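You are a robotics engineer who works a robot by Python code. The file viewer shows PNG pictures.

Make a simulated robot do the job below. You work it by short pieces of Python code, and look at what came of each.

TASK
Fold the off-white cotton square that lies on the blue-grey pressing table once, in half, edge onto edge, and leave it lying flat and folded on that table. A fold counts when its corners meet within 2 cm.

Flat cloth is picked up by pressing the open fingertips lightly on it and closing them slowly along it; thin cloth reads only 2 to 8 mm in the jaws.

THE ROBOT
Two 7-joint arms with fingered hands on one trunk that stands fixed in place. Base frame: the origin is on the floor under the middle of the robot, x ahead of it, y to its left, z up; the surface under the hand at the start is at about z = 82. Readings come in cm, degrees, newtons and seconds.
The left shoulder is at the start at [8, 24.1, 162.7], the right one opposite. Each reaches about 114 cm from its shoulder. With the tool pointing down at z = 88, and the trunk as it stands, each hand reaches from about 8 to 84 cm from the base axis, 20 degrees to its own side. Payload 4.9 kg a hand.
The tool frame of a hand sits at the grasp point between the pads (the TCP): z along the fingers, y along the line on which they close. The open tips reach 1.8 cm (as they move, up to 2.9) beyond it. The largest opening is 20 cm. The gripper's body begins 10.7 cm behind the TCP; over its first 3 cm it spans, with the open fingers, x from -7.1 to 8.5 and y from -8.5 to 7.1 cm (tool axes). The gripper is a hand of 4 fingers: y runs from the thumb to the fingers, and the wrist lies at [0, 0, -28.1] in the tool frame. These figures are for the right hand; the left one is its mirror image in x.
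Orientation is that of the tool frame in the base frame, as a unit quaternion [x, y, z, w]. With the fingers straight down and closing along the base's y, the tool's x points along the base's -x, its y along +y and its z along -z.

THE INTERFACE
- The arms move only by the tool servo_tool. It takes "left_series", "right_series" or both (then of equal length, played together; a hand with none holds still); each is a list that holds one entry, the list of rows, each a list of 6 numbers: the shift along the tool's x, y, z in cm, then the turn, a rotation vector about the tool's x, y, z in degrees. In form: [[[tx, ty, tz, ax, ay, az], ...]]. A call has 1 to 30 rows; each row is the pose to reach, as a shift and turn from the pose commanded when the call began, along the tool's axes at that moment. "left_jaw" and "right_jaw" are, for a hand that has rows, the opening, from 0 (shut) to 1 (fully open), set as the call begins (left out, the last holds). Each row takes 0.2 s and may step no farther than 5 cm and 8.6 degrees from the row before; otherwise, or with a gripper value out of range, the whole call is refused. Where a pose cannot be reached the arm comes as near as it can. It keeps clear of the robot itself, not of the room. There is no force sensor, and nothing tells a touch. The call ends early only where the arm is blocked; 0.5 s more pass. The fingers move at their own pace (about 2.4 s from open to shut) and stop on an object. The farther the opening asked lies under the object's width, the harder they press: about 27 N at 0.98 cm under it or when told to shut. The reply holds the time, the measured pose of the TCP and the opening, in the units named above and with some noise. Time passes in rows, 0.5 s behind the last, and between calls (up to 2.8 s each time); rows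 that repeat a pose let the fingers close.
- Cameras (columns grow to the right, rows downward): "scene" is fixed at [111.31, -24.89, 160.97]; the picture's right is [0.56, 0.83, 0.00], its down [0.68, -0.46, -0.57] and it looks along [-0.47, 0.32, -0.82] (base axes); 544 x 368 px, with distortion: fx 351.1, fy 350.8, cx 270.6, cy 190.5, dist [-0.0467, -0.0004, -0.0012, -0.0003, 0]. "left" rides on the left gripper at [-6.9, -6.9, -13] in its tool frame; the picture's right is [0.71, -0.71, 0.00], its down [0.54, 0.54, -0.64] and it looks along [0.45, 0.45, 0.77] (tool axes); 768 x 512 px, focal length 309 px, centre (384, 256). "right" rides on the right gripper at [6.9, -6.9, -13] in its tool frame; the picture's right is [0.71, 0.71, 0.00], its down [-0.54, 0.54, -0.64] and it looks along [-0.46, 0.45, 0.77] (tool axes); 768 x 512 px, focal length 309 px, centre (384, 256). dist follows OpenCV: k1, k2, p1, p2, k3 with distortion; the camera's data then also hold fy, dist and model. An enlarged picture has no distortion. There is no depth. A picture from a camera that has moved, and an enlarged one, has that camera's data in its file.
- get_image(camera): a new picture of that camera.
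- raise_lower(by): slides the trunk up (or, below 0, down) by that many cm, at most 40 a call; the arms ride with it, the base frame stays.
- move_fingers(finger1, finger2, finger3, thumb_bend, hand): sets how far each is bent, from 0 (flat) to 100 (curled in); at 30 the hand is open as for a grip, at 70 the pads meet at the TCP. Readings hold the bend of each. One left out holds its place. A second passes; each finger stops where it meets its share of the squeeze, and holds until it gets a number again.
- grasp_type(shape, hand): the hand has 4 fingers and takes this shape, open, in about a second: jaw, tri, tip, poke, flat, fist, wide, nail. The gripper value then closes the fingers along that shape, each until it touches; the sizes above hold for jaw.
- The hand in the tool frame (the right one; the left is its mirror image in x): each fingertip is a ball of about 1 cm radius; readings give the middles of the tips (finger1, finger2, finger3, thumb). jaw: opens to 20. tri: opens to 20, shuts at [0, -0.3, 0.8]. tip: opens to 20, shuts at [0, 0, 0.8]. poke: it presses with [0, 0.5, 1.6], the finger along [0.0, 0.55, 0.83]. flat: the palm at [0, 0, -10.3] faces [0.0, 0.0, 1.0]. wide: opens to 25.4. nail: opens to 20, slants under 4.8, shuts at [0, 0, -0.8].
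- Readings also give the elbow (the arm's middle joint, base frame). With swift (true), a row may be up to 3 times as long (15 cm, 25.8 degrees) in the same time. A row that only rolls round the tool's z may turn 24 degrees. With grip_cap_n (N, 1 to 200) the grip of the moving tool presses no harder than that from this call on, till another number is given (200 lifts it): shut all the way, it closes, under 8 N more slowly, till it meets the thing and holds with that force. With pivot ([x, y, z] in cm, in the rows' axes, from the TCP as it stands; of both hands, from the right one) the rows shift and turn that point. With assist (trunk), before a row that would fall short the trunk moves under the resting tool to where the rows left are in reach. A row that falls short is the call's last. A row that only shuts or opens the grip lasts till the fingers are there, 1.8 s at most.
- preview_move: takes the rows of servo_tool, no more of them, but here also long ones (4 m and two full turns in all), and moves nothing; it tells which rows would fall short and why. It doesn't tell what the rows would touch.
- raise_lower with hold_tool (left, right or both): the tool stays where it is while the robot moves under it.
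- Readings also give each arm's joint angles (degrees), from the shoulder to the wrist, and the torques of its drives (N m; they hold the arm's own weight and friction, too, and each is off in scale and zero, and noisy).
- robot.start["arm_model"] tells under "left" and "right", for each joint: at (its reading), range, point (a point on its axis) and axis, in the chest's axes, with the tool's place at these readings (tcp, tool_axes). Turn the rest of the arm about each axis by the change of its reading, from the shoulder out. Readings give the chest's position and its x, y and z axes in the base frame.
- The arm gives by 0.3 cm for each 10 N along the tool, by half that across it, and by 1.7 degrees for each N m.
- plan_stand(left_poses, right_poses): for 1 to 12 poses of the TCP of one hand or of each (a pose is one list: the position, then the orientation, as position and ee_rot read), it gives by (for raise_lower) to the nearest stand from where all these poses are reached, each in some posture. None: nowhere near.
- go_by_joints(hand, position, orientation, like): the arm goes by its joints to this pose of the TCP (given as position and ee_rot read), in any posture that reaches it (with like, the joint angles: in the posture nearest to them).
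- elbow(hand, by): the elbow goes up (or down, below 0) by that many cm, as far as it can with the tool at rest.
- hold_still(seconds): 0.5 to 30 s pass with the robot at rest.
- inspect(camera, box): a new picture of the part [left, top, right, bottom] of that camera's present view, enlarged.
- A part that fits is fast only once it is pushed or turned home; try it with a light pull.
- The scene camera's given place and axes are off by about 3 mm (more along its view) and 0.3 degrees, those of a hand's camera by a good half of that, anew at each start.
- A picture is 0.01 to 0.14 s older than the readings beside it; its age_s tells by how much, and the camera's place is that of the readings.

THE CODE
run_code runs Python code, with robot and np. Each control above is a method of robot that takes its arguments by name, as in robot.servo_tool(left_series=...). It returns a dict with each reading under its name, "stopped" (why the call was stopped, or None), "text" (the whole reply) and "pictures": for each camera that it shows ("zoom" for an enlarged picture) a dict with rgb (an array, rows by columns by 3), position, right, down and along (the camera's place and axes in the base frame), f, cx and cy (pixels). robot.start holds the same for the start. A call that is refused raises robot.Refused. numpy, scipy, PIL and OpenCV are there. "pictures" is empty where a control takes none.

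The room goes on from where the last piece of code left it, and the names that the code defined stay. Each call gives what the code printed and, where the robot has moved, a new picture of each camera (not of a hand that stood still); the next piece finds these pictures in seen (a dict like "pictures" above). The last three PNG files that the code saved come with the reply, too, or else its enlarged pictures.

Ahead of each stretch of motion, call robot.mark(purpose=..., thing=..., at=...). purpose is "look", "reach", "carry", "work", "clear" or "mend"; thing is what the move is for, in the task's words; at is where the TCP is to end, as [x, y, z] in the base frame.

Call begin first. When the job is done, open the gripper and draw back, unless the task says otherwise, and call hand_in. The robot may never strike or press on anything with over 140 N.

Request:
begin()

```text
The code runs in /workdir/runs/start0.
time: 0.0
left_position: [64.37, 35.84, 107.25]
left_ee_rot: [0.0, 1.0, 0.0, 0.0]
left_finger_gap: 19.98
left_shape: jaw
left_bend: [30.0, 30.0, 30.0, 30.0]
left_fingertips: [[-10.94, -0.01, 0.8], [-0.05, 10.99, 0.78], [11.01, -0.03, 0.85], [0.03, -10.97, 0.81]]
left_joint angles: [8.4, 18.4, 4.3, 97.2, -1.5, -115.4, 76.9]
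left_joint torques: [-1.17, 24.42, 0.95, 12.47, 0.22, 0.08, -0.13]
left_elbow: [26.01, 27.25, 121.71]
right_position: [65.85, -16.04, 107.7]
right_ee_rot: [0.0, 1.0, 0.0, -0.001]
right_finger_gap: 19.99
right_shape: jaw
right_bend: [30.0, 30.0, 30.0, 30.0]
right_fingertips: [[10.96, -0.04, 0.82], [0.02, 10.9, 0.8], [-10.84, -0.07, 0.84], [-0.07, -10.98, 0.82]]
right_joint angles: [-27.4, 21.0, 24.9, 96.0, -9.6, -114.7, -90.1]
right_joint torques: [0.87, 22.36, -3.28, 9.05, -0.46, -0.19, -0.21]
right_elbow: [26.08, -16.44, 122.24]
trunk travel left (down, up): [-64.5, 19.5]
chest position: [0.6, 0.06, 162.87]
chest axes: [[1.0, -0.0002, -0.0041], [0.0002, 1.0, -0.0007], [0.0041, 0.0007, 1.0]]
at 0 s; pictures: scene, right, left
```

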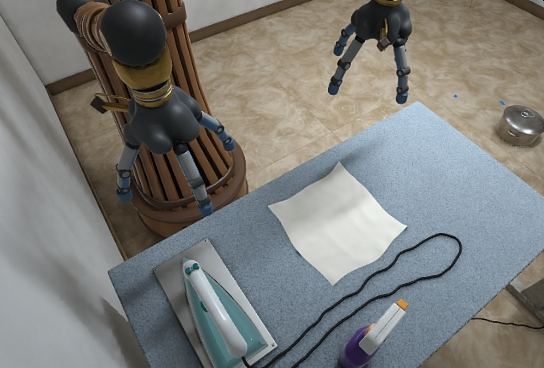

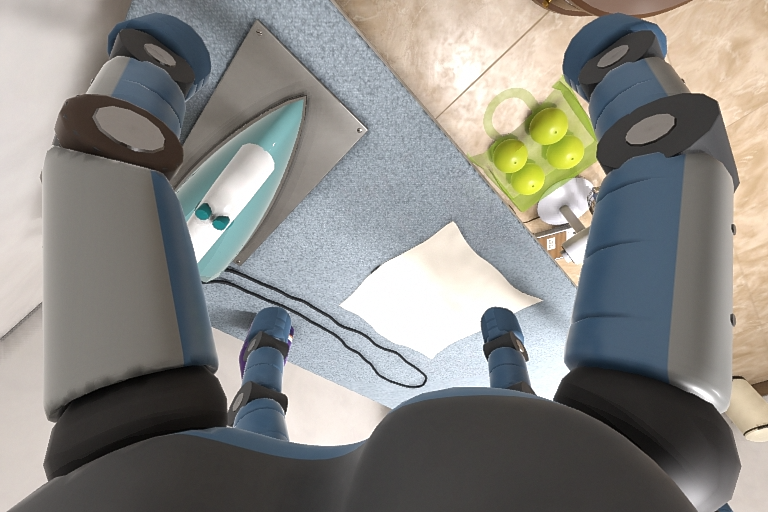

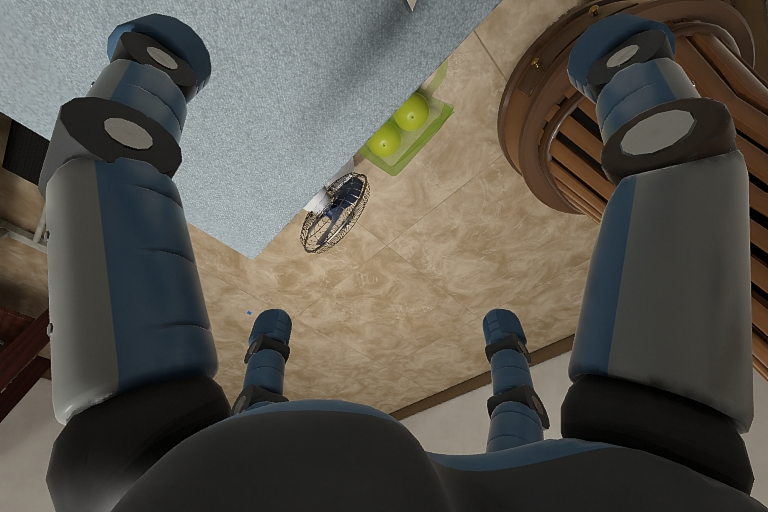

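```python
import json
s=robot.start
print([k for k in s])
for k,v in s['pictures'].items():
    print(k,{a:(b if a!='rgb' else b.shape) for a,b in v.items()})
print(json.dumps(s['arm_model']))
z1=robot.inspect(camera='scene',box=[250,145,430,300])
print({a:(b if a!='rgb' else b.shape) for a,b in z1['pictures']['zoom'].items()})
z2=robot.inspect(camera='right',box=[320,200,560,380])
print({a:(b if a!='rgb' else b.shape) for a,b in z2['pictures']['zoom'].items()})
```

```text
['stopped', 'text', 'time', 'left_position', 'left_ee_rot', 'left_finger_gap', 'left_shape', 'left_bend', 'left_fingertips', 'left_joint angles', 'left_joint torques', 'left_elbow', 'right_position', 'right_ee_rot', 'right_finger_gap', 'right_shape', 'right_bend', 'right_fingertips', 'right_joint angles', 'right_joint torques', 'right_elbow', 'trunk travel left (down, up)', 'chest position', 'chest axes', 'pictures', 'arm_model']
scene {'position': array([111.31, -24.89, 160.97]), 'right': array([0.5633, 0.8263, 0.    ]), 'down': array([ 0.6777, -0.462 , -0.5721]), 'along': array([-0.4727,  0.3223, -0.8202]), 'f': 351.1, 'cx': 270.6, 'cy': 190.5, 'fy': 350.8, 'dist': array([-0.0467, -0.0004, -0.0012, -0.0003,  0.    ]), 'model': 'radial', 'age_s': 0.043, 'rgb': (368, 544, 3)}
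right {'position': array([ 58.95, -22.7 , 120.64]), 'right': array([-0.7063,  0.7079,  0.0013]), 'down': array([0.5437, 0.5414, 0.6414]), 'along': array([ 0.4533,  0.4538, -0.7672]), 'f': 308.6, 'cx': 384.0, 'cy': 256.0, 'age_s': 0.041, 'rgb': (512, 768, 3)}
left {'position': array([ 71.3 ,  28.81, 120.24]), 'right': array([-0.7076, -0.7066,  0.0015]), 'down': array([-0.5408,  0.5428,  0.6427]), 'along': array([-0.4549,  0.4539, -0.7661]), 'f': 308.6, 'cx': 384.0, 'cy': 256.0, 'age_s': 0.04, 'rgb': (512, 768, 3)}
{"left": {"at": [8.36, 18.44, 4.31, 97.23, -1.47, -115.45, 76.89], "range": [[-107.0, 107.0], [-66.0, 124.0], [-147.0, 147.0], [2.0, 147.0], [-164.0, 164.0], [-115.0, 115.0], [-172.0, 172.0]], "point": [[7.29, 23.97, 11.09], [7.33, 23.98, 0.06], [11.58, 24.6, -12.65], [25.32, 26.94, -40.98], [38.69, 29.94, -38.94], [63.29, 35.67, -26.7], [63.34, 35.67, -33.7]], "axis": [[-0.0041, -0.0007, 1.0], [0.1454, -0.9894, -0.0001], [-0.3168, -0.0467, 0.9473], [0.2155, -0.9762, 0.024], [-0.8765, -0.2041, -0.4361], [0.2264, -0.974, 0.0009], [-0.0071, -0.0008, 1.0]], "slides": [false, false, false, false, false, false, false], "tcp": [63.49, 35.69, -54.78], "tool_axes": [[-1.0, 0.0003, -0.0071], [0.0003, 1.0, 0.0008], [0.0071, 0.0008, -1.0]]}, "right": {"at": [-27.43, 21.0, 24.92, 95.97, -9.56, -114.69, -90.05], "range": [[-107.0, 107.0], [-66.0, 124.0], [-147.0, 147.0], [2.0, 147.0], [-164.0, 164.0], [-115.0, 115.0], [-172.0, 172.0]], "point": [[7.29, -24.22, 11.06], [7.33, -24.21, 0.03], [11.65, -21.99, -12.48], [25.64, -16.73, -40.29], [39.34, -16.06, -38.39], [64.76, -16.11, -26.48], [64.81, -16.1, -33.48]], "axis": [[0.0041, 0.0007, -1.0], [0.4606, -0.8876, 0.0012], [0.322, 0.1658, -0.9321], [0.0692, -0.986, -0.1515], [0.9056, -0.0016, 0.4241], [-0.0013, -1.0, -0.001],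 [0.0071, 0.001, -1.0]], "slides": [false, false, false, false, false, false, false], "tcp": [64.96, -16.08, -54.56], "tool_axes": [[-1.0, 0.0003, -0.0071], [0.0003, 1.0, 0.001], [0.0071, 0.001, -1.0]]}}
{'position': array([111.31, -24.89, 160.97]), 'right': array([0.5633, 0.8263, 0.    ]), 'down': array([ 0.6777, -0.462 , -0.5721]), 'along': array([-0.4727,  0.3223, -0.8202]), 'f': 827.6, 'cx': 105.3, 'cy': 108.2, 'age_s': 0.043, 'rgb': (371, 544, 3)}
{'position': array([ 58.95, -22.7 , 120.64]), 'right': array([-0.7063,  0.7079,  0.0013]), 'down': array([0.5437, 0.5414, 0.6414]), 'along': array([ 0.4533,  0.4538, -0.7672]), 'f': 877.8, 'cx': 224.7, 'cy': 159.3, 'age_s': 0.041, 'rgb': (512, 768, 3)}
at 0 s; pictures: 002_zoom.png, 003_zoom.png
```

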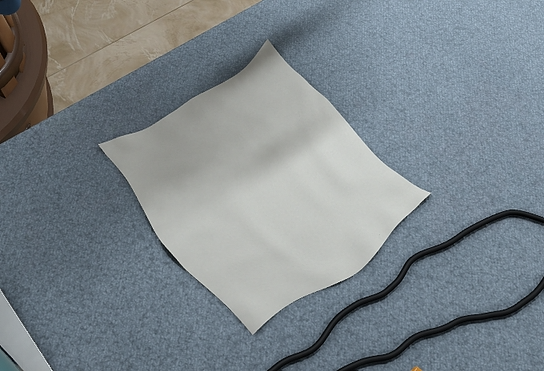

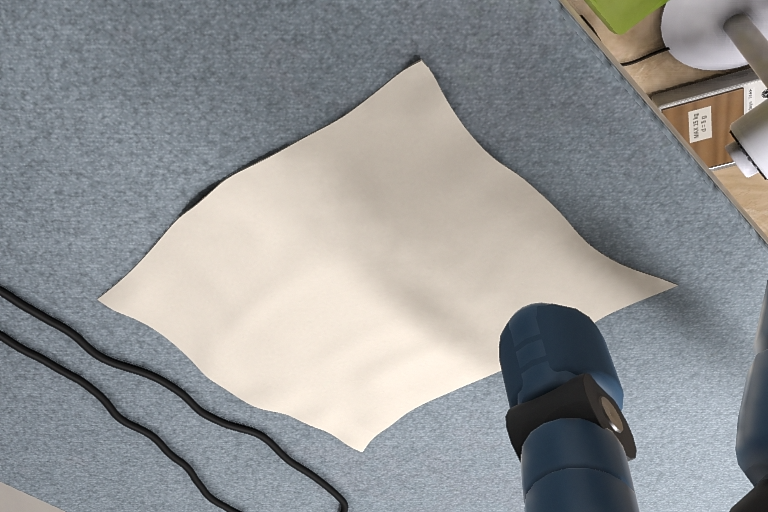

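```python
import cv2
from PIL import Image
def ray(p,u,v):
    if 'dist' in p and p.get('dist') is not None:
        K=np.array([[p['f'],0,p['cx']],[0,p.get('fy',p['f']),p['cy']],[0,0,1]])
        x,y=cv2.undistortPoints(np.array([[[u,v]]],float),K,np.array(p['dist'],float))[0,0]
    else:
        x=(u-p['cx'])/p['f'];y=(v-p['cy'])/p['f']
    d=np.array(p['along'])+x*np.array(p['right'])+y*np.array(p['down'])
    return np.array(p['position'],float),d/np.linalg.norm(d)
def onz(p,u,v,z):
    o,d=ray(p,u,v);return o+d*(z-o[2])/d[2]
def tri(*obs):
    A=np.zeros((3,3));b=np.zeros(3);R=[]
    for p,u,v in obs:
        o,d=ray(p,u,v);M=np.eye(3)-np.outer(d,d);A+=M;b+=M@o;R.append((o,M))
    X=np.linalg.solve(A,b);return X,[round(float(np.linalg.norm(M@(X-o))),2) for o,M in R]
def proj(p,X):
    d=np.array(X,float)-p['position'];c=np.array([d@p['right'],d@p['down'],d@p['along']])
    if 'dist' in p:
        K=np.array([[p['f'],0,p['cx']],[0,p.get('fy',p['f']),p['cy']],[0,0,1]])
        return cv2.projectPoints(c[None],np.zeros(3),np.zeros(3),K,np.array(p['dist'],float))[0][0,0]
    return np.array([p['cx']+p['f']*c[0]/c[2],p['cy']+p['f']*c[1]/c[2]])
np.set_printoptions(precision=2,suppress=True)
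a=z1['pictures']['zoom'];b=z2['pictures']['zoom']
cs={'A':((98,144),(421,60)),'B':((268,39),(677,285)),'C':((431,194),(362,451)),'D':((253,334),(98,299))}
for k,(p,q) in cs.items():
    print(k,tri((a,*p),(b,*q)),onz(a,*p,82),onz(b,*q,82))
sc=s['pictures']['scene'];rc=s['pictures']['right'];lc=s['pictures']['left']
print('table corner',tri((sc,416,100),(lc,253,259)), onz(sc,416,100,82),onz(sc,108,269,82))
print('plate',tri((sc,207,239),(rc,367,130)),tri((sc,153,268),(rc,257,19)))
print('cord',[onz(sc,*p,82.4) for p in [(443,235),(410,245),(380,270),(350,295),(320,317),(460,250)]])
print('bottle',tri((sc,402,304),(rc,280,332)),onz(sc,352,362,84))
print('plate', onz(sc,277,346,82.3))
def ortho(p,x0,x1,y0,y1,z,res=20):
    xs=np.arange(x1,x0,-1/res);ys=np.arange(y1,y0,-1/res)
    X,Y=np.meshgrid(xs,ys,indexing='ij')
    P=np.stack([X,Y,np.full_like(X,z)],-1)-p['position']
    cx=P@p['right'];cy=P@p['down'];cz=P@p['along']
    x=cx/cz;y=cy/cz
    if 'dist' in p:
        k1,k2,p1,p2,k3=p['dist'];r2=x*x+y*y;f=1+k1*r2+k2*r2*r2
        x,y=x*f+2*p1*x*y+p2*(r2+2*x*x),y*f+p1*(r2+2*y*y)+2*p2*x*y
    u=p['cx']+p['f']*x;v=p['cy']+p.get('fy',p['f'])*y
    im=cv2.remap(np.ascontiguousarray(p['rgb']),u.astype('f4'),v.astype('f4'),cv2.INTER_LINEAR)
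    for gx in range(int(np.ceil(x0/5)*5),int(x1)+1,5):
        r=int((x1-gx)*res);cv2.line(im,(0,r),(12,r),(255,0,0),1);cv2.putText(im,str(gx),(14,r+4),0,0.45,(255,0,0),1)
        for gy in range(int(np.ceil(y0/5)*5),int(y1)+1,5):
            cv2.circle(im,(int((y1-gy)*res),r),1,(255,0,0),-1)
    for gy in range(int(np.ceil(y0/5)*5),int(y1)+1,5):
        c=int((y1-gy)*res);cv2.putText(im,str(gy),(c-8,14),0,0.45,(255,0,0),1)
    return im
Image.fromarray(np.hstack([ortho(a,45,85,-10,30,82,16),ortho(b,45,85,-10,30,82,16)])).save('o.png')
Image.fromarray(ortho(sc,35,110,-50,60,82,9)).save('o2.png')
```

```text
A (array([69.61,  2.51, 82.32]), [0.06, 0.06]) [69.41  2.68 82.  ] [69.71  2.66 82.  ]
B (array([68.52, 28.61, 82.02]), [0.01, 0.01]) [68.51 28.62 82.  ] [68.53 28.62 82.  ]
C (array([95.14, 28.73, 82.35]), [0.02, 0.02]) [95.08 28.95 82.  ] [95.47 29.24 82.  ]
D (array([96.2 ,  2.81, 82.04]), [0.09, 0.09]) [96.16  2.91 82.  ] [96.22  2.73 82.  ]
table corner (array([63.63, 65.79, 83.52]), [0.24, 0.24]) [62.67 67.92 82.  ] [ 62.84 -39.04  82.  ]
plate (array([ 69.09, -15.41,  82.01]), [0.02, 0.02]) (array([ 68.86, -30.09,  82.5 ]), [0.27, 0.27])
cord [array([102.07,  34.34,  82.4 ]), array([99.18, 25.27, 82.4 ]), array([99.67, 14.46, 82.4 ]), array([100.16,   4.56,  82.4 ]), array([100.13,  -4.14,  82.4 ]), array([107.32,  34.58,  82.4 ])]
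bottle (array([109.04,   4.2 ,  86.06]), [6.22, 6.22]) [111.09  -4.86  84.  ]
plate [ 99.73 -15.35  82.3 ]
at 0 s; pictures: o.png, o2.png
```

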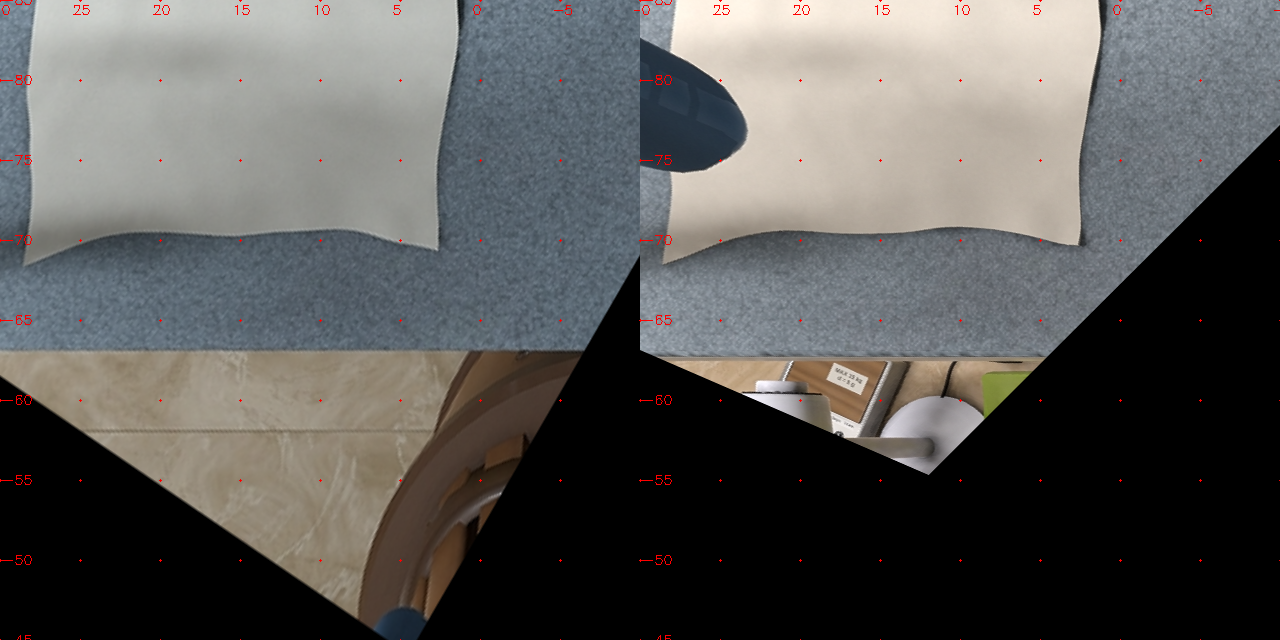

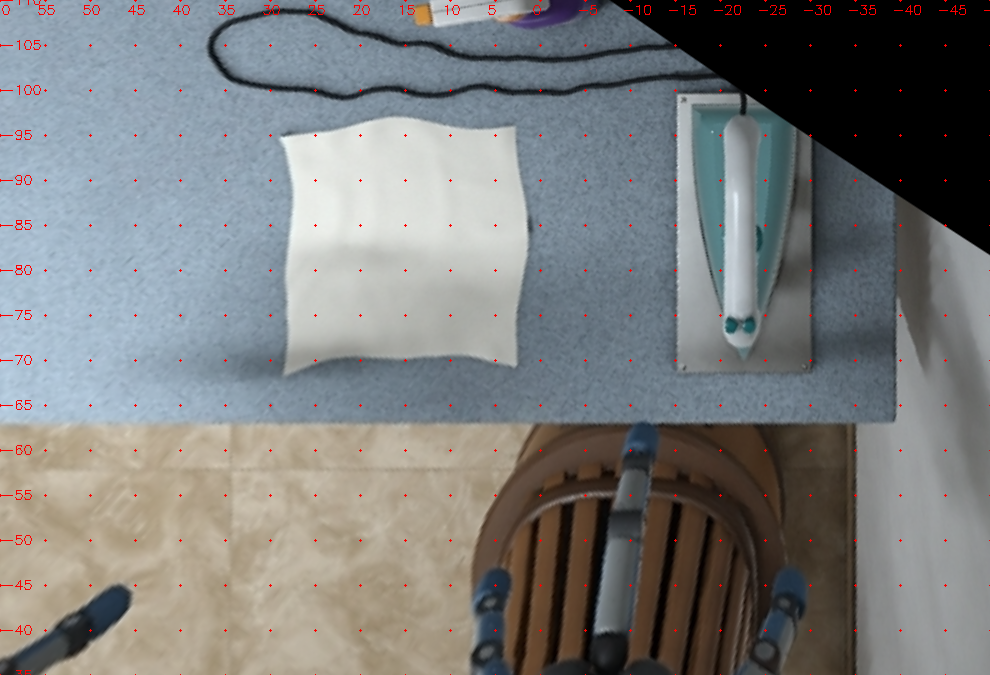

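```python
import time
from scipy.spatial.transform import Rotation as Rot
q0=[0,1,0,0]
def Rtool(tilt=0,yaw=0,roll=0,flip=False):
    # tilt: fingers point forward; yaw about base z; roll about base x
    R=Rot.from_quat(q0)
    if flip: R=Rot.from_euler('z',180,degrees=True)*R
    return Rot.from_euler('x',roll,degrees=True)*Rot.from_euler('z',yaw,degrees=True)*Rot.from_euler('y',-tilt,degrees=True)*R
print(Rtool(40).apply([0,0,1]))
for t in (0,10,15,20,25):
    print(t,robot.plan_stand(left_poses=[[93.5,24,82.8]+list(Rtool(t).as_quat())],right_poses=[[94.5,7,82.8]+list(Rtool(t).as_quat())])['text'])
z3=robot.inspect(camera='right',box=[335,230,455,310])
z4=robot.inspect(camera='scene',box=[262,185,352,245])
z5=robot.inspect(camera='scene',box=[60,0,460,260])
```

```text
[ 0.64  0.   -0.77]
0 by: None
10 by: None
15 by: None
20 by: None
25 by: -50.0
at 0 s; pictures: scene, 009_zoom.png, 010_zoom.png, 011_zoom.png
```

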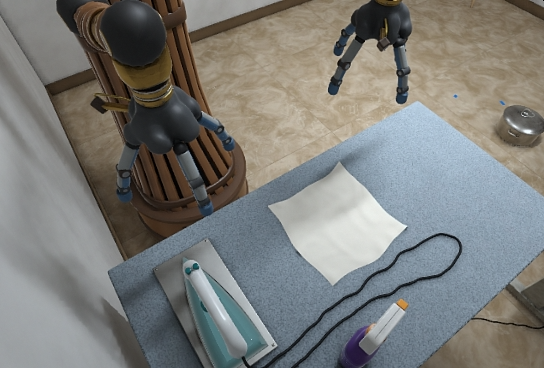

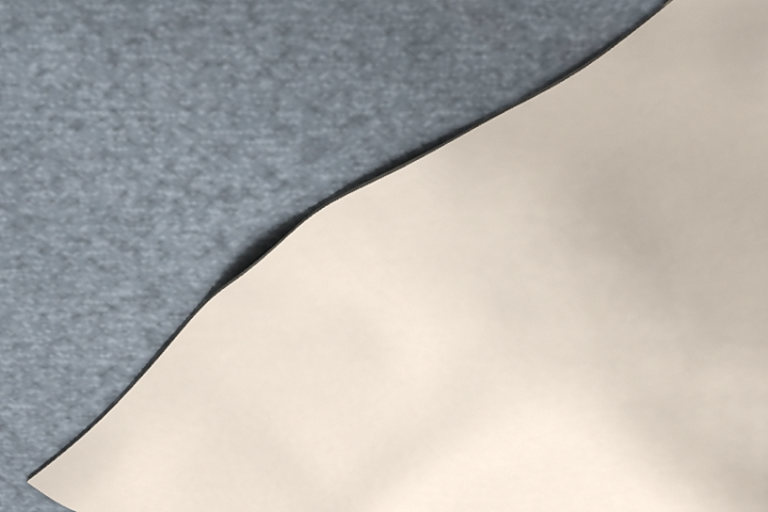

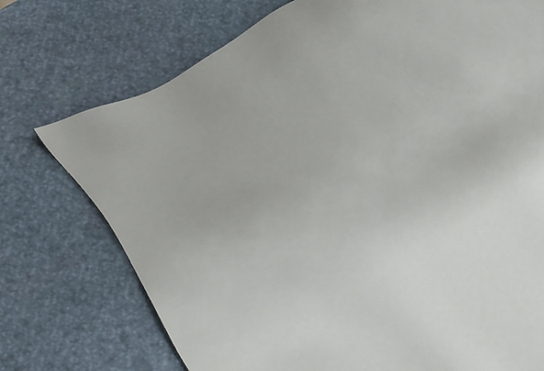

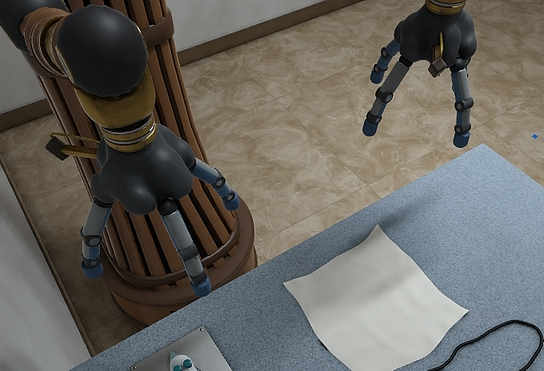

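```python
import matplotlib; matplotlib.use('Agg')
import matplotlib.pyplot as plt
from scipy.ndimage import gaussian_filter1d, map_coordinates
def outline(p,thr=8):
    im=p['rgb'].astype(float); g=cv2.GaussianBlur(im[...,0]-im[...,2],(0,0),1.0)
    r=cv2.GaussianBlur(im[...,0],(0,0),1.0)
    m=((r>150)&(g>0)).astype('u1')
    n,lab,st,_=cv2.connectedComponentsWithStats(m)
    k=lab[300,350]
    c=max(cv2.findContours((lab==k).astype('u1'),cv2.RETR_EXTERNAL,cv2.CHAIN_APPROX_NONE)[0],key=len)[:,0].astype(float)
    return c
c=outline(b)
c=gaussian_filter1d(c,2.5,axis=0,mode='wrap')
P=np.array([onz(b,u,v,82.2) for u,v in c])
fig,ax=plt.subplots(2,2,figsize=(14,9))
m=(P[:,0]<72)&(P[:,1]>2.5);ax[0,0].plot(P[m,1],P[m,0],'.');ax[0,0].set_title('near')
m=(P[:,0]>94);ax[0,1].plot(P[m,1],P[m,0],'.');ax[0,1].set_title('far')
m=(P[:,1]<4);ax[1,0].plot(P[m,0],P[m,1],'.');ax[1,0].set_title('right')
m=(P[:,1]>26);ax[1,1].plot(P[m,0],P[m,1],'.');ax[1,1].set_title('left')
for x in ax.ravel():x.grid()
plt.savefig('e.png',dpi=80)
```

```text
Traceback (most recent call last):
  File "code4", line 2, in <module>
    import matplotlib; matplotlib.use('Agg')
    ^^^^^^^^^^^^^^^^^
ModuleNotFoundError: No module named 'matplotlib'
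at 0 s; pictures: none, as the robot has not moved
```

```python
from scipy.ndimage import gaussian_filter1d, map_coordinates
im=ortho(b,65,100,-2,33,82.2,26)
Image.fromarray(im).save('o.png')
im=ortho(a,65,100,-2,33,82.2,26)
g=cv2.GaussianBlur(cv2.cvtColor(im,cv2.COLOR_RGB2GRAY).astype('f4'),(0,0),4)
hp=g-cv2.GaussianBlur(g,(0,0),18)
Image.fromarray(np.clip(128+hp*25,0,255).astype('u1')).save('o2.png')
```

```text
at 0 s; pictures: o.png, o2.png
```

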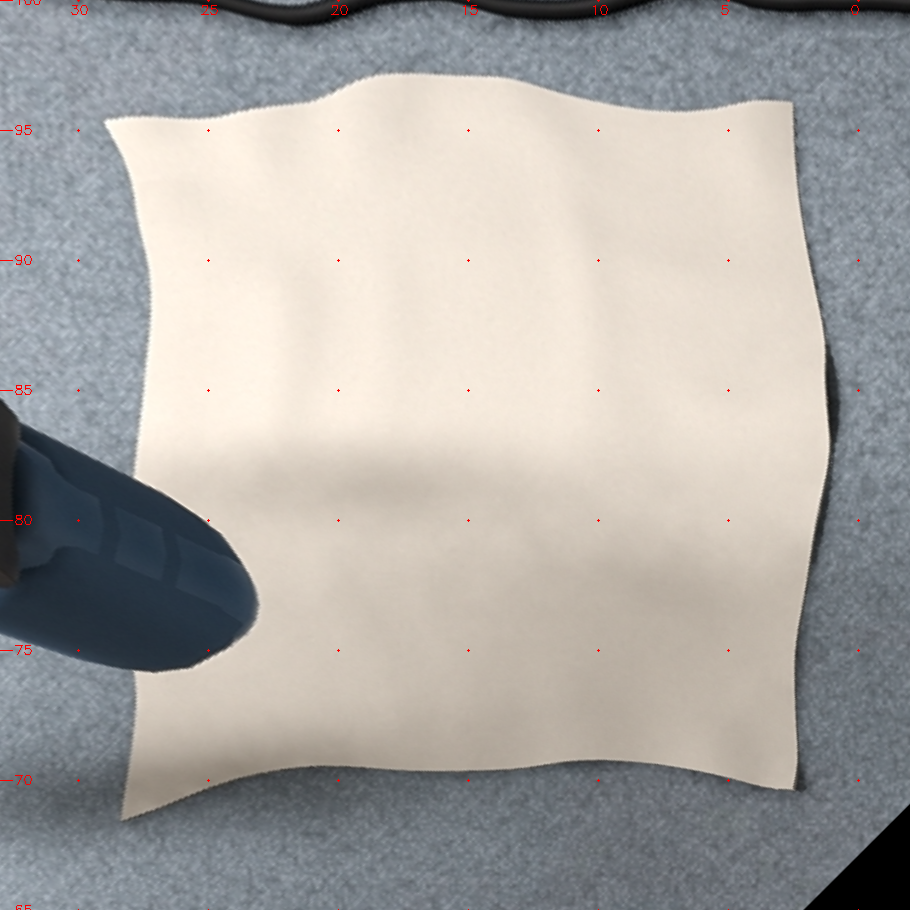

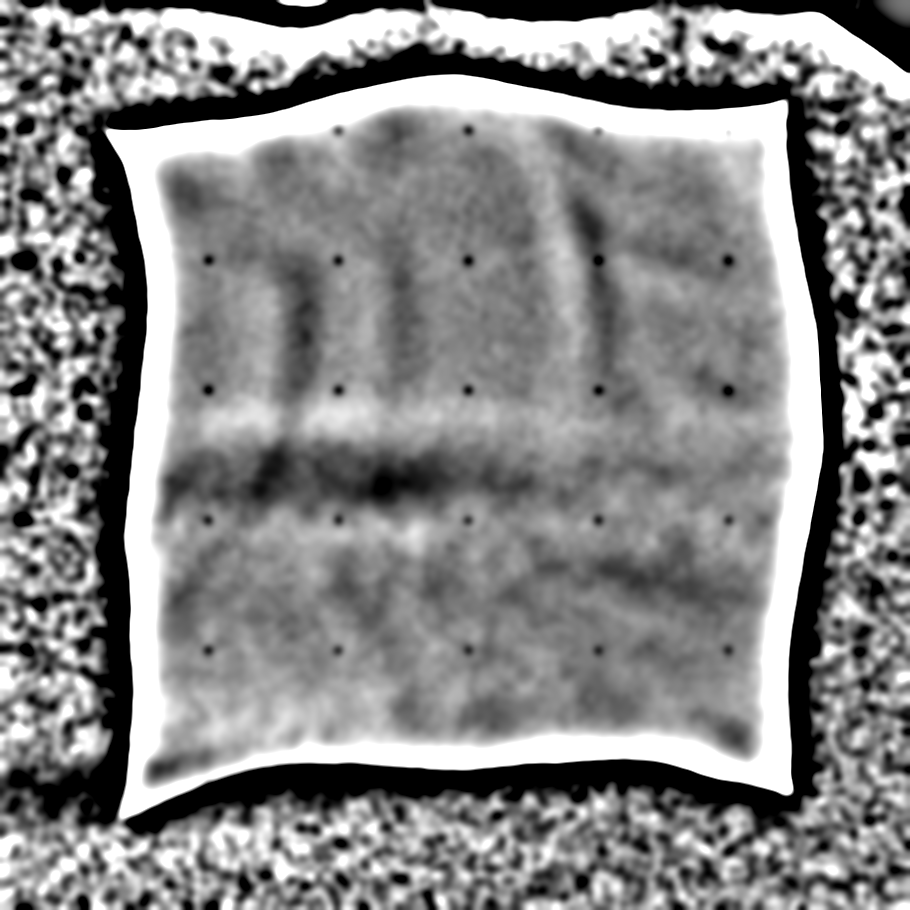

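```python
def pose(p,**k): return list(map(float,p))+list(map(float,Rtool(**k).as_quat()))
def both(x,z,t,yaw,roll,yr=7,yl=24):
    return pose([x,yl,z],tilt=t,yaw=-yaw,roll=-roll),pose([x,yr,z],tilt=t,yaw=yaw,roll=roll)
print(Rtool(tilt=40,yaw=12).apply([0,0,1]),Rtool(tilt=0,roll=10).apply([0,0,1]))
for endt in (0,-5,-10,-15):
  for xe in (81,83):
    L=[both(70,84,40,12,0),both(58,88,40,12,0),both(63,94,30,8,5),both(70,96,15,4,8),both(77,92,0,0,10),both(xe,85,endt,0,10)]
    print(endt,xe,robot.plan_stand(left_poses=[l[0] for l in L],right_poses=[l[1] for l in L])['text'])
# arm model
am=s['arm_model']
def fk(hand,q,chest):
    m=am[hand];R=np.eye(3);t=np.zeros(3);pts=[]
    for i in range(7):
        ax=np.array(m['axis'][i]);ax/=np.linalg.norm(ax);p=np.array(m['point'][i])
        pts.append(R@p+t+chest)
        Ri=Rot.from_rotvec(ax*np.radians(q[i]-m['at'][i])).as_matrix()
        t=R@(p-Ri@p)+t;R=R@Ri
    return R@np.array(m['tcp'])+t+chest,R@np.array(m['tool_axes']).T,pts
Rc=np.array(s['chest axes']).T
from scipy.optimize import least_squares
def ik(hand,P,dz,q0):
    ch=np.array(s['chest position'])+[0,0,dz]
    Rt=Rot.from_quat(P[3:]).as_matrix();rg=np.array(am[hand]['range'])
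    def f(q):
        p,R,_=fk(hand,q,np.zeros(3))
        return np.r_[Rc@p+ch-P[:3],Rot.from_matrix(Rt.T@Rc@R).as_rotvec()*30,(q-q0)*0.002]
    r=least_squares(f,np.clip(q0,rg[:,0]+1,rg[:,1]-1),bounds=(rg[:,0],rg[:,1]))
    return r.x,np.linalg.norm(r.fun[:6]),fk(hand,r.x,ch)[2][3]
for dz in (-22,-30,-38):
    print(dz)
    L=[both(66,92,40,12,0),both(70,84,40,12,0),both(58,88,40,12,0),both(63,94,30,8,5),both(70,96,15,4,8),both(77,92,0,0,10),both(82,85,-8,0,10)]
    for i,h in enumerate(('left','right')):
        q=np.array(am[h]['at'])
        for l in L:
            q,e,el=ik(h,l[i],dz,q);print(h,np.round(q),round(e,2),np.round(el))
```

```text
[ 0.63  0.13 -0.77] [ 0.    0.17 -0.98]
0 81 by: -40.0
0 83 by: -40.0
-5 81 by: -40.0
-5 83 by: -50.0
-10 81 by: None
-10 83 by: None
-15 81 by: None
-15 83 by: None
-22
left [  5.  -2.   0. 122.  11. -82.  75.] 0.0 [11. 24. 96.]
left [  5.  -0.   0. 109.  11. -70.  73.] 0.0 [12. 24. 96.]
left [  5. -14.   1. 128.  12. -76.  73.] 0.0 [ 1. 24. 97.]
left [  5.   2.   1. 125.  11. -98.  82.] 0.0 [14. 25. 96.]
left [   4.   21.    1.  107.   10. -113.   88.] 0.0 [ 28.  25. 101.]
left [   3.   36.    1.   77.   10. -114.   90.] 0.0 [ 38.  26. 107.]
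left [   3.   50.    0.   43.    9. -101.   87.] 0.0 [ 45.  26. 115.]
right [-44.   9.  11. 110. -15. -81. -72.] 0.0 [ 16. -17.  97.]
right [-42.  10.  12.  97. -14. -69. -72.] 0.0 [ 17. -17.  98.]
right [-47.  -1.   7. 116. -18. -79. -64.] 0.0 [ 11. -22.  96.]
right [-43.  12.  11. 113. -10. -94. -68.] 0.0 [ 18. -16.  98.]
right [ -37.   28.   15.   96.   -5. -106.  -72.] 0.0 [ 28. -10. 104.]
right [ -30.   44.   18.   65.   -3. -105.  -74.] 0.0 [ 38.  -8. 111.]
right [-20.  66.  16.  11.  -3. -81. -76.] 0.52 [ 48. -11. 126.]
-30
left [  4.   4.   1. 128.  11. -94.  77.] 0.0 [15. 25. 89.]
left [  4.   3.   1. 117.  11. -81.  75.] 0.0 [15. 25. 89.]
left [  5.  -9.   2. 136.  12. -88.  76.] 0.0 [ 5. 24. 88.]
left [   4.    9.    2.  130.   12. -110.   84.] 0.0 [19. 25. 90.]
left [  38.   34.  -43.  110.   34. -115.  111.] 0.0 [32. 39. 98.]
left [  28.   46.  -39.   82.   41. -114.  111.] 0.0 [ 40.  38. 104.]
left [  20.   55.  -39.   53.   43. -105.  102.] 0.0 [ 45.  34. 110.]
right [-44.  14.  11. 116. -15. -91. -76.] 0.0 [ 19. -15.  90.]
right [-43.  13.  13. 105. -14. -79. -75.] 0.0 [ 19. -15.  90.]
right [-48.   3.   8. 123. -18. -90. -68.] 0.0 [ 13. -20.  89.]
right [ -44.   18.   12.  118.  -12. -105.  -72.] 0.0 [ 21. -13.  92.]
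right [ -39.   34.   17.  100.   -8. -115.  -74.] 0.0 [31. -7. 98.]
right [ -32.   48.   20.   70.   -6. -113.  -75.] 0.0 [ 39.  -6. 106.]
right [-24.  61.  20.  33.  -6. -98. -76.] 0.0 [ 46.  -9. 115.]
-38
left [   3.   12.    2.  133.   11. -106.   79.] 0.0 [22. 25. 82.]
left [  3.   9.   2. 123.  11. -93.  77.] 0.0 [19. 25. 81.]
left [   4.   -1.    3.  142.   12. -102.   78.] 0.0 [11. 24. 80.]
left [  48.   26.  -49.  133.   29. -115.  107.] 0.0 [25. 38. 86.]
left [  44.   48.  -52.  112.   50. -115.  124.] 0.0 [36. 46. 97.]
left [  33.   56.  -49.   84.   56. -114.  120.] 0.0 [ 42.  43. 102.]
left [  25.   61.  -50.   58.   56. -108.  110.] 0.0 [ 46.  38. 106.]
right [ -44.   21.   11.  120.  -17. -101.  -79.] 0.0 [ 23. -11.  85.]
right [-42.  17.  13. 111. -15. -89. -78.] 0.0 [ 21. -13.  84.]
right [ -48.   10.    9.  128.  -19. -101.  -73.] 0.0 [ 16. -16.  82.]
right [ -44.   26.   13.  121.  -14. -115.  -75.] 0.0 [25. -9. 86.]
right [ -60.   51.   49.  101.  -36. -115.  -97.] 0.0 [29.  6. 99.]
right [ -47.   62.   51.   73.  -37. -114.  -92.] 0.0 [ 38.   3. 106.]
right [ -35.   68.   52.   42.  -37. -104.  -86.] 0.0 [ 45.  -3. 111.]
at 0 s; pictures: scene
```

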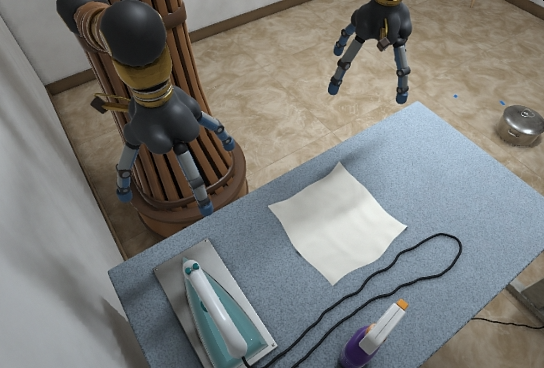

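```python
cmd={}
def sync(r,hands=('left','right')):
    for h in hands: cmd[h]=(np.array(r[h+'_position'],float),Rot.from_quat(r[h+'_ee_rot']))
def rel(h,p,R):
    p0,R0=cmd[h]
    return list(map(float,np.r_[R0.inv().apply(np.array(p)-p0),np.degrees((R0.inv()*R).as_rotvec())]))
def line(h,p,R,n,ease=True):
    p0,R0=cmd[h];rv=(R0.inv()*R).as_rotvec();out=[]
    for i in range(1,n+1):
        t=i/n
        if ease:t=0.5*t+0.5*(3*t*t-2*t**3)
        out.append((p0+t*(np.array(p)-p0),R0*Rot.from_rotvec(rv*t)))
    return out
def show(r,tq=False):
    print('t',r['time'],'stopped',r['stopped'])
    for h in('left','right'):
        e=np.array(r[h+'_position'])-cmd[h][0]
        er=np.degrees((Rot.from_quat(r[h+'_ee_rot'])*cmd[h][1].inv()).as_rotvec())
        print(h,r[h+'_position'],'err',e,er,'gap',r[h+'_finger_gap'],'tips',r[h+'_fingertips'],'bend',r[h+'_bend'])
        if tq: print('   q',r[h+'_joint angles'],'tq',r[h+'_joint torques'])
def go(paths,preview=False,**kw):
    args={h+'_series':[[rel(h,p,R) for p,R in pl]] for h,pl in paths.items()}
    if preview: return robot.preview_move(**args)
    r=robot.servo_tool(**args,**kw)
    for h,pl in paths.items(): cmd[h]=(np.array(pl[-1][0],float),pl[-1][1])
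    return r
sync(s)
RL=Rtool(tilt=40,yaw=-3);RR=Rtool(tilt=40,yaw=3)
paths={'left':line('left',[68.5,25.5,113],RL,8),'right':line('right',[68.5,5.2,113],RR,8)}
print(go(paths,preview=True)['text'])
robot.mark(purpose='reach',thing='off-white cotton square, near corners',at=[68.5,5.2,88])
r=robot.grasp_type(shape='tip',hand='left')
r=robot.grasp_type(shape='tip',hand='right')
show(r)
print(go(paths,preview=True)['text'])
```

```text
every row is in reach
left fingertips at the last pose, as now bent (base frame): [[77.3, 25.0, 119.6], [69.5, 36.4, 112.6], [60.5, 25.8, 105.5], [68.3, 14.4, 112.6]]
right fingertips at the last pose, as now bent (base frame): [[60.6, 4.8, 105.4], [68.3, 16.1, 112.4], [77.2, 5.7, 119.4], [69.4, -5.7, 112.4]]
t 1.8 stopped None
left [64.29, 35.89, 107.31] err [-0.08  0.05  0.06] [-0.11  0.    0.  ] gap 19.95 tips [[-14.56, -0.09, -1.28], [-0.05, 10.99, 0.78], [14.59, 0.02, -1.3], [0.03, -10.97, 0.81]] bend [0.0, 30.0, 0.0, 30.0]
right [65.79, -15.93, 107.63] err [-0.06  0.11 -0.07] [-0.11  0.    0.  ] gap 19.99 tips [[14.02, -0.03, -0.8], [0.02, 10.9, 0.8], [-14.06, 0.02, -0.84], [-0.07, -10.98, 0.82]] bend [0.0, 30.0, 0.0, 30.0]
every row is in reach
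left fingertips at the last pose, as now bent (base frame): [[78.7, 24.9, 123.6], [69.5, 36.4, 112.6], [56.4, 26.1, 104.8], [68.3, 14.4, 112.6]]
right fingertips at the last pose, as now bent (base frame): [[57.2, 4.7, 104.6], [68.3, 16.1, 112.4], [78.5, 5.8, 122.6], [69.4, -5.7, 112.4]]
at 2 s; pictures: scene
```

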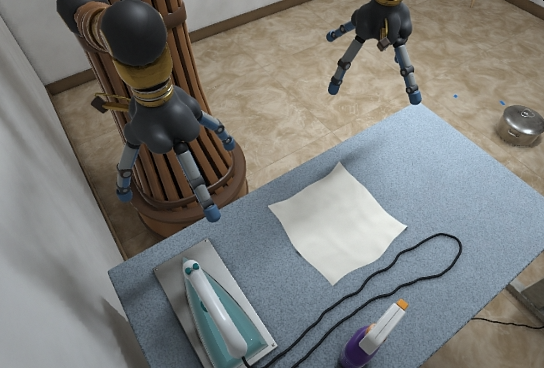

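```python
sync(r)
paths={'left':line('left',[68.5,25.5,113],RL,10),'right':line('right',[68.5,5.2,113],RR,10)}
r=go(paths,left_jaw=0.175,right_jaw=0.175)
show(r,True)
mid=r['pictures']
print(list(mid))
if r['stopped'] is None and abs(r['right_position'][1]-5.2)<0.6 and abs(r['left_position'][1]-25.5)<0.6:
    r=robot.raise_lower(by=-25)
    for h in cmd: cmd[h]=(cmd[h][0]+[0,0,-25],cmd[h][1])
    show(r,True);print(r['text'])
```

```text
t 5.1 stopped None
left [68.41, 25.48, 113.02] err [-0.09 -0.02  0.02] [0.23 0.22 0.03] gap 3.7 tips [[-14.25, 0.02, -0.84], [0.04, 2.35, 0.52], [14.48, -0.03, -1.27], [-0.07, -2.68, 0.67]] bend [0.0, 66.0, 0.0, 62.0]
   q [1.3, 0.0, 1.6, 119.7, 3.7, -79.8, 84.7] tq [-0.91, 14.97, 1.3, 12.83, 0.35, 1.59, -0.16]
right [68.34, 4.96, 113.12] err [-0.16 -0.24  0.12] [ 0.28  0.13 -0.09] gap 3.64 tips [[14.31, -0.03, -0.99], [0.0, 2.07, 0.59], [-14.3, 0.03, -1.08], [-0.04, -2.56, 0.64]] bend [0.0, 66.0, 0.0, 62.0]
   q [-43.9, 10.3, 11.5, 107.4, -20.3, -81.4, -64.3] tq [1.25, 19.36, -1.8, 10.26, -0.99, 1.62, -0.27]
[]
t 8.7 stopped None
left [68.3, 25.5, 88.28] err [-0.2   0.    0.28] [0.23 0.22 0.03] gap 3.57 tips [[-14.56, 0.01, -1.37], [-0.08, 2.66, 0.76], [14.61, 0.0, -1.37], [-0.01, -2.72, 0.76]] bend [0.0, 63.0, 0.0, 63.0]
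   q [7.4, 0.1, -4.5, 119.7, 3.7, -79.9, 84.7] tq [-1.48, 15.48, 1.48, 12.89, 0.2, 1.65, -0.1]
right [68.38, 4.9, 88.2] err [-0.12 -0.3   0.2 ] [ 0.07 -0.24 -0.17] gap 3.59 tips [[14.39, 0.01, -1.13], [-0.04, 2.7, 0.77], [-14.45, 0.02, -1.03], [0.05, -2.63, 0.81]] bend [0.0, 63.0, 0.0, 63.0]
   q [-46.2, 10.3, 14.0, 107.4, -20.9, -81.0, -64.8] tq [0.56, 18.81, -2.24, 9.84, -1.16, 1.59, -0.19]
time: 8.7
left_position: [68.3, 25.5, 88.28]
left_ee_rot: [0.025, 0.94, -0.007, 0.34]
left_finger_gap: 3.57
left_shape: tip
left_bend: [0.0, 63.0, 0.0, 63.0]
left_fingertips: [[-14.56, 0.01, -1.37], [-0.08, 2.66, 0.76], [14.61, 0.0, -1.37], [-0.01, -2.72, 0.76]]
left_joint angles: [7.4, 0.1, -4.5, 119.7, 3.7, -79.9, 84.7]
left_joint torques: [-1.48, 15.48, 1.48, 12.89, 0.2, 1.65, -0.1]
left_elbow: [12.29, 24.35, 92.99]
right_position: [68.38, 4.9, 88.2]
right_ee_rot: [-0.023, 0.939, 0.009, 0.344]
right_finger_gap: 3.59
right_shape: tip
right_bend: [0.0, 63.0, 0.0, 63.0]
right_fingertips: [[14.39, 0.01, -1.13], [-0.04, 2.7, 0.77], [-14.45, 0.02, -1.03], [0.05, -2.63, 0.81]]
right_joint angles: [-46.2, 10.3, 14.0, 107.4, -20.9, -81.0, -64.8]
right_joint torques: [0.56, 18.81, -2.24, 9.84, -1.16, 1.59, -0.19]
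right_elbow: [16.81, -15.96, 94.35]
trunk travel left (down, up): [-39.5, 44.5]
chest position: [0.5, 0.19, 137.71]
chest axes: [[1.0, 0.0, -0.0029], [0.0, 1.0, -0.0009], [0.0029, 0.0009, 1.0]]
at 9 s; pictures: scene, right, left
```

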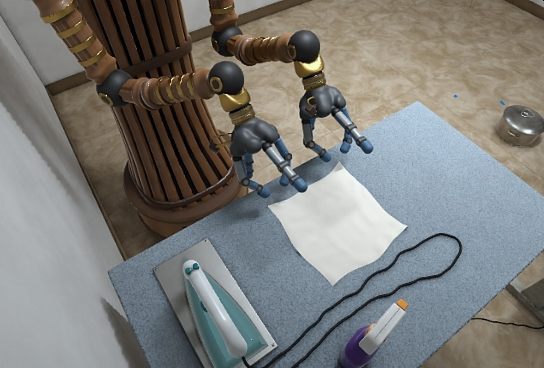

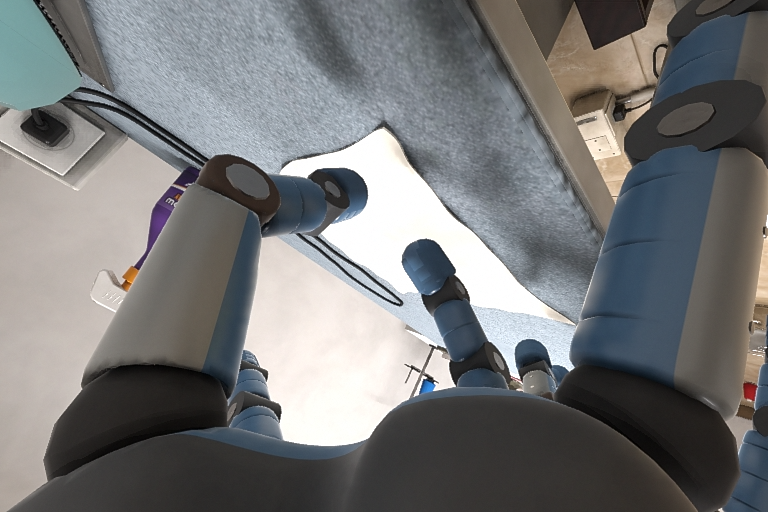

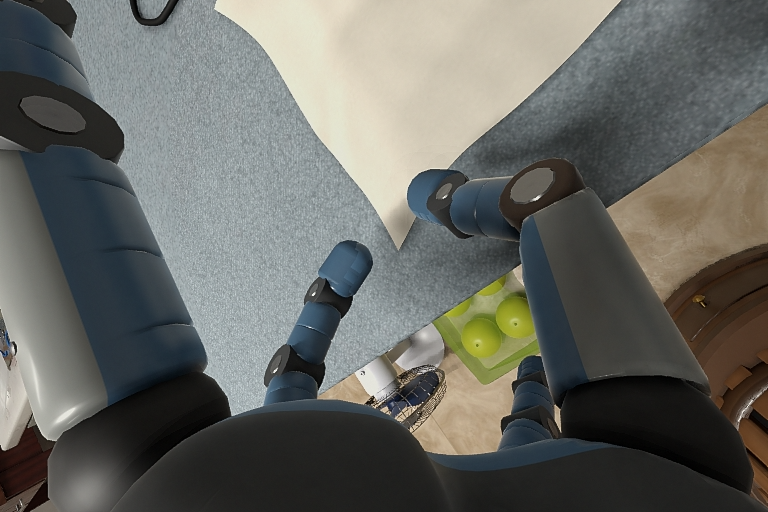

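```python
def Z(cam,box): return robot.inspect(camera=cam,box=box)['pictures']['zoom']
S1=dict(seen)
zl=Z('left',[300,150,480,300]);zr=Z('right',[300,100,480,300]);zs=Z('scene',[220,70,390,220])
```

```text
at 9 s; pictures: 030_zoom.png, 031_zoom.png, 032_zoom.png
```

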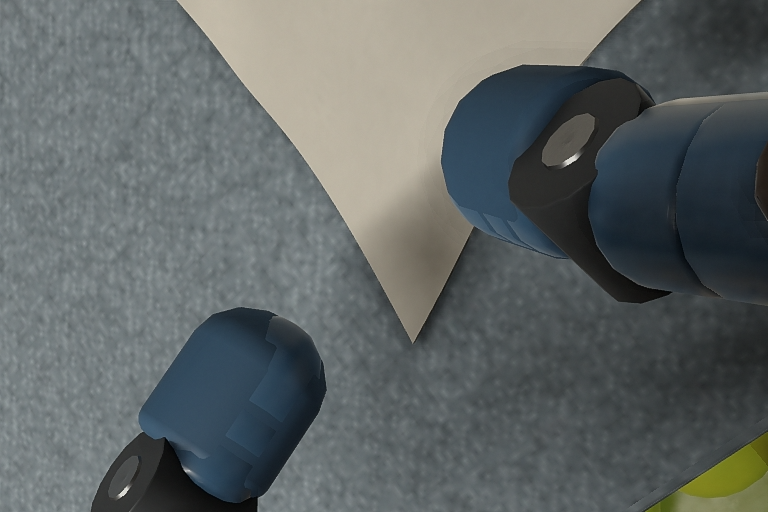

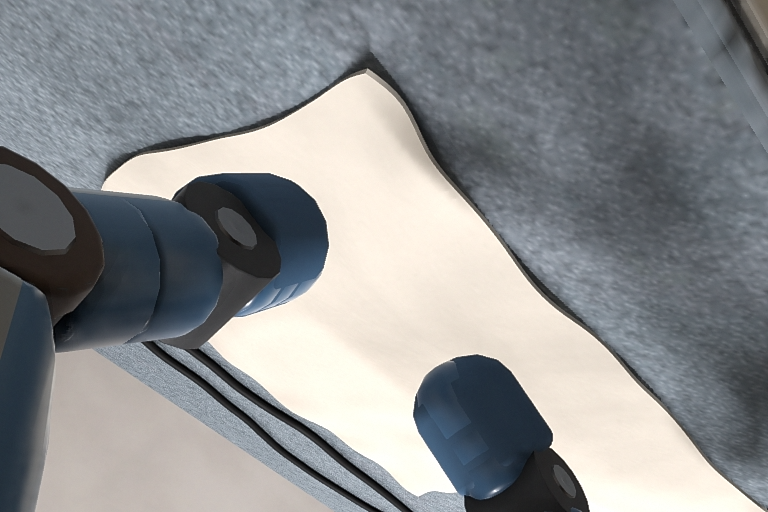

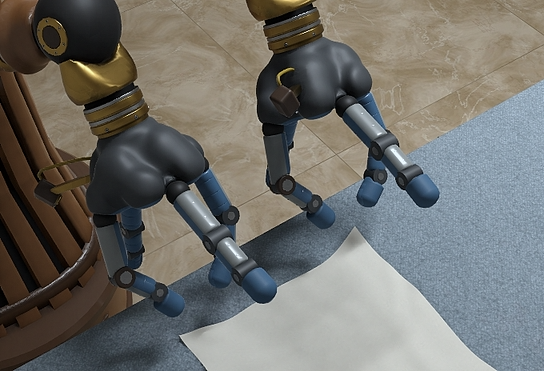

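```python
print('A',tri((a,98,144),(b,421,60),(zr,367,69),(zs,180,336)))
print('A2',tri((zr,367,69),(zs,180,336)),tri((zr,367,69),(b,421,60)))
print('B',tri((a,268,39),(b,677,285),(zl,413,343),(zs,356,227)))
print('B2',tri((zl,413,343),(zs,356,227)),tri((zl,413,343),(b,677,285)))
print('C',tri((a,431,194),(b,362,451),(S1['left'],215,10)))
# table height by texture match
def orth(p,x0,x1,y0,y1,z,res=16):
    xs=np.arange(x1,x0,-1/res);ys=np.arange(y1,y0,-1/res)
    X,Y=np.meshgrid(xs,ys,indexing='ij')
    P=np.stack([X,Y,np.full_like(X,z)],-1)-p['position']
    x=(P@p['right'])/(P@p['along']);y=(P@p['down'])/(P@p['along'])
    g=cv2.cvtColor(p['rgb'],cv2.COLOR_RGB2GRAY).astype('f4')
    im=cv2.remap(g,(p['cx']+p['f']*x).astype('f4'),(p['cy']+p['f']*y).astype('f4'),cv2.INTER_LINEAR)
    return cv2.GaussianBlur(im,(0,0),1.5)-cv2.GaussianBlur(im,(0,0),8)
def match(p,q,x0,x1,y0,y1,z=82):
    A_=orth(p,x0,x1,y0,y1,z);B_=orth(q,x0-1,x1+1,y0-1,y1+1,z)
    m=cv2.matchTemplate(B_,A_,cv2.TM_CCOEFF_NORMED);i,j=np.unravel_index(m.argmax(),m.shape)
    P=np.array([(x0+x1)/2,(y0+y1)/2,z]);Q=P+[-(i-16)/16,-(j-16)/16,0]
    return round(float(m.max()),2),tri((p,*proj(p,P)),(q,*proj(q,Q)))
zs2=Z('scene',[305,125,395,185]);zs3=Z('scene',[230,185,320,245])
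print(match(zl,zs2,68,73,29.5,33),match(zl,zs2,65,68,26,30))
print(match(zr,b,65,68.5,0,5),match(zr,zs3,65,68.5,0,5),match(zr,zs3,69,76,-2,1.5),match(zr,b,69,76,-2,1.5))
sync(r)
# knuckles in tool frame
for h,o in(('left',[(S1['left'],532,184),(zs,286,186)]),('right',[(S1['right'],248,181),(zs,124,279)])):
    X,e=tri(*o);print(h,cmd[h][1].inv().apply(X-cmd[h][0]),e)
for sep in (17,16,15,13):
    P={'left':line('left',[70.5,15.3+sep/2,83.5],RL,3),'right':line('right',[71,15.3-sep/2,83.5],RR,3)}
    print(sep,go(P,preview=True)['text'])
Image.fromarray(np.hstack([ortho(zl,65,77,19,32,82.1,45),ortho(zr,65,77,-1,12,82.1,45)])).save('o.png')
```

```text
A (array([69.69,  2.45, 82.42]), [0.1, 0.1, 0.2, 0.17])
A2 (array([69.79,  2.43, 82.42]), [0.17, 0.17]) (array([69.53,  2.22, 82.59]), [0.04, 0.04])
B (array([68.63, 28.18, 82.23]), [0.25, 0.19, 0.56, 0.28])
B2 (array([68.7 , 28.01, 82.19]), [0.41, 0.41]) (array([68.33, 27.19, 83.08]), [0.07, 0.07])
C (array([95.07, 28.29, 82.57]), [0.27, 0.22, 0.36])
(0.32, (array([70.36, 31.11, 82.81]), [0.31, 0.31])) (0.22, (array([66.45, 27.71, 82.57]), [0.02, 0.02]))
(0.26, (array([66.16,  1.9 , 82.23]), [0.47, 0.47])) (0.1, (array([66.  ,  1.76, 82.62]), [0.44, 0.44])) (0.17, (array([72.  , -0.76, 82.2 ]), [0.46, 0.46])) (0.14, (array([73.51,  0.11, 81.55]), [0.31, 0.31]))
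left [-1.42 -7.01 -4.9 ] [0.23, 0.23]
right [ 0.65 -6.31 -4.17] [0.3, 0.3]
17 every row is in reach
left fingertips at the last pose, as now bent (base frame): [[80.9, 23.2, 93.9], [71.3, 26.4, 82.8], [58.7, 24.3, 74.9], [71.0, 21.0, 82.8]]
right fingertips at the last pose, as now bent (base frame): [[59.2, 6.3, 75.0], [71.3, 9.7, 82.8], [81.3, 7.5, 93.5], [71.6, 4.3, 82.8]]
16 every row is in reach
left fingertips at the last pose, as now bent (base frame): [[80.9, 22.7, 93.9], [71.3, 25.9, 82.8], [58.7, 23.8, 74.9], [71.0, 20.5, 82.8]]
right fingertips at the last pose, as now bent (base frame): [[59.2, 6.8, 75.0], [71.3, 10.2, 82.8], [81.3, 8.0, 93.5], [71.6, 4.8, 82.8]]
15 every row is in reach
left fingertips at the last pose, as now bent (base frame): [[80.9, 22.2, 93.9], [71.3, 25.4, 82.8], [58.7, 23.3, 74.9], [71.0, 20.0, 82.8]]
right fingertips at the last pose, as now bent (base frame): [[59.2, 7.3, 75.0], [71.3, 10.7, 82.8], [81.3, 8.5, 93.5], [71.6, 5.3, 82.8]]
13 every row is in reach
left fingertips at the last pose, as now bent (base frame): [[80.9, 21.2, 93.9], [71.3, 24.4, 82.8], [58.7, 22.3, 74.9], [71.0, 19.0, 82.8]]
right fingertips at the last pose, as now bent (base frame): [[59.2, 8.3, 75.0], [71.3, 11.7, 82.8], [81.3, 9.5, 93.5], [71.6, 6.3, 82.8]]
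at 9 s; pictures: scene, o.png
```

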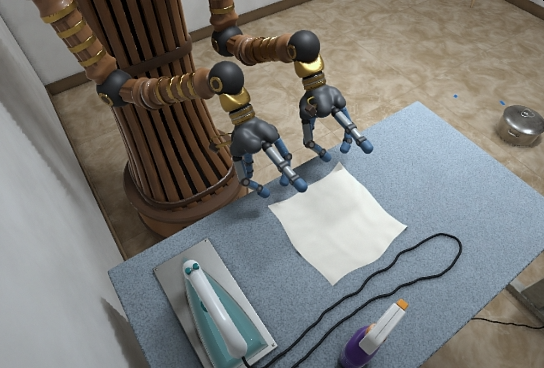

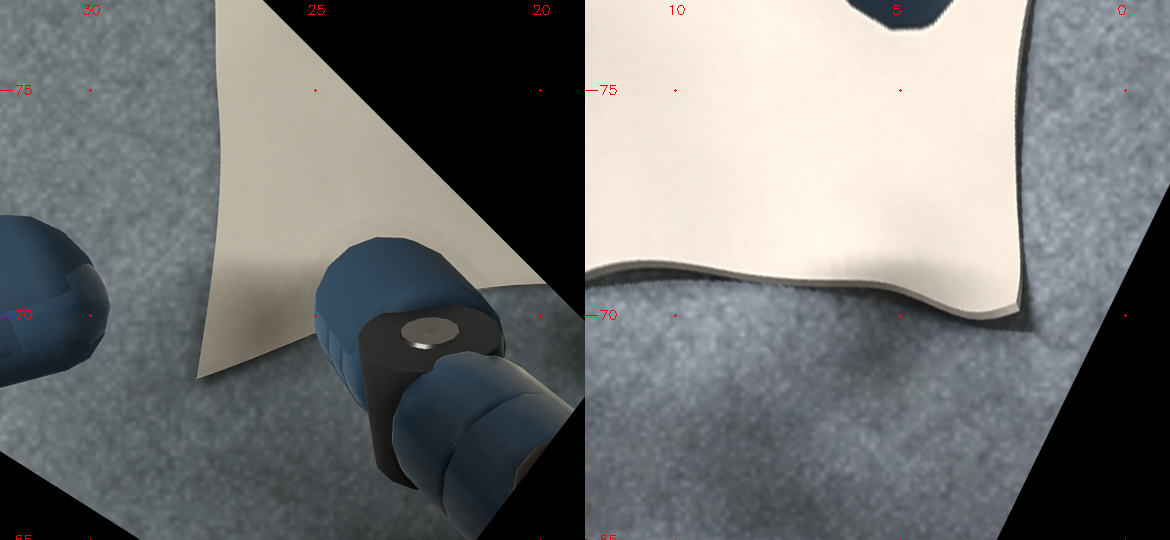

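```python
def tips(r,h):
    R=Rot.from_quat(r[h+'_ee_rot']);return np.array(r[h+'_position'])+R.apply(np.array(r[h+'_fingertips']))
def over(p,r,rad=1.0):
    im=np.ascontiguousarray(p['rgb']).copy()
    for h in('left','right'):
        for T in tips(r,h):
            d=(T-p['position'])@p['along']
            if d>2:
                u=proj(p,T);cv2.circle(im,(int(round(u[0])),int(round(u[1]))),int(round(p['f']*rad/d)),(255,0,0),1);cv2.circle(im,(int(round(u[0])),int(round(u[1]))),1,(255,255,0),-1)
    return im
rr=robot.inspect(camera='scene',box=[300,115,390,180]);zs4=rr['pictures']['zoom']
print(rr.keys())
zs5=Z('scene',[235,160,325,225])
Image.fromarray(np.hstack([over(zl,r),over(zr,r)])).save('o.png')
Image.fromarray(np.hstack([over(zs4,r),over(zs5,r)])).resize((1632,590)).save('o2.png')
print(zl['position'],zr['position'],r['left_position'],r['right_position'])
```

```text
dict_keys(['stopped', 'text', '5.66 times; it has an f, cx and cy of its own', 'pictures'])
[ 65.1   18.51 102.34] [55.1  -2.48 93.7 ] [68.3, 25.5, 88.28] [68.38, 4.9, 88.2]
at 9 s; pictures: o.png, o2.png
```

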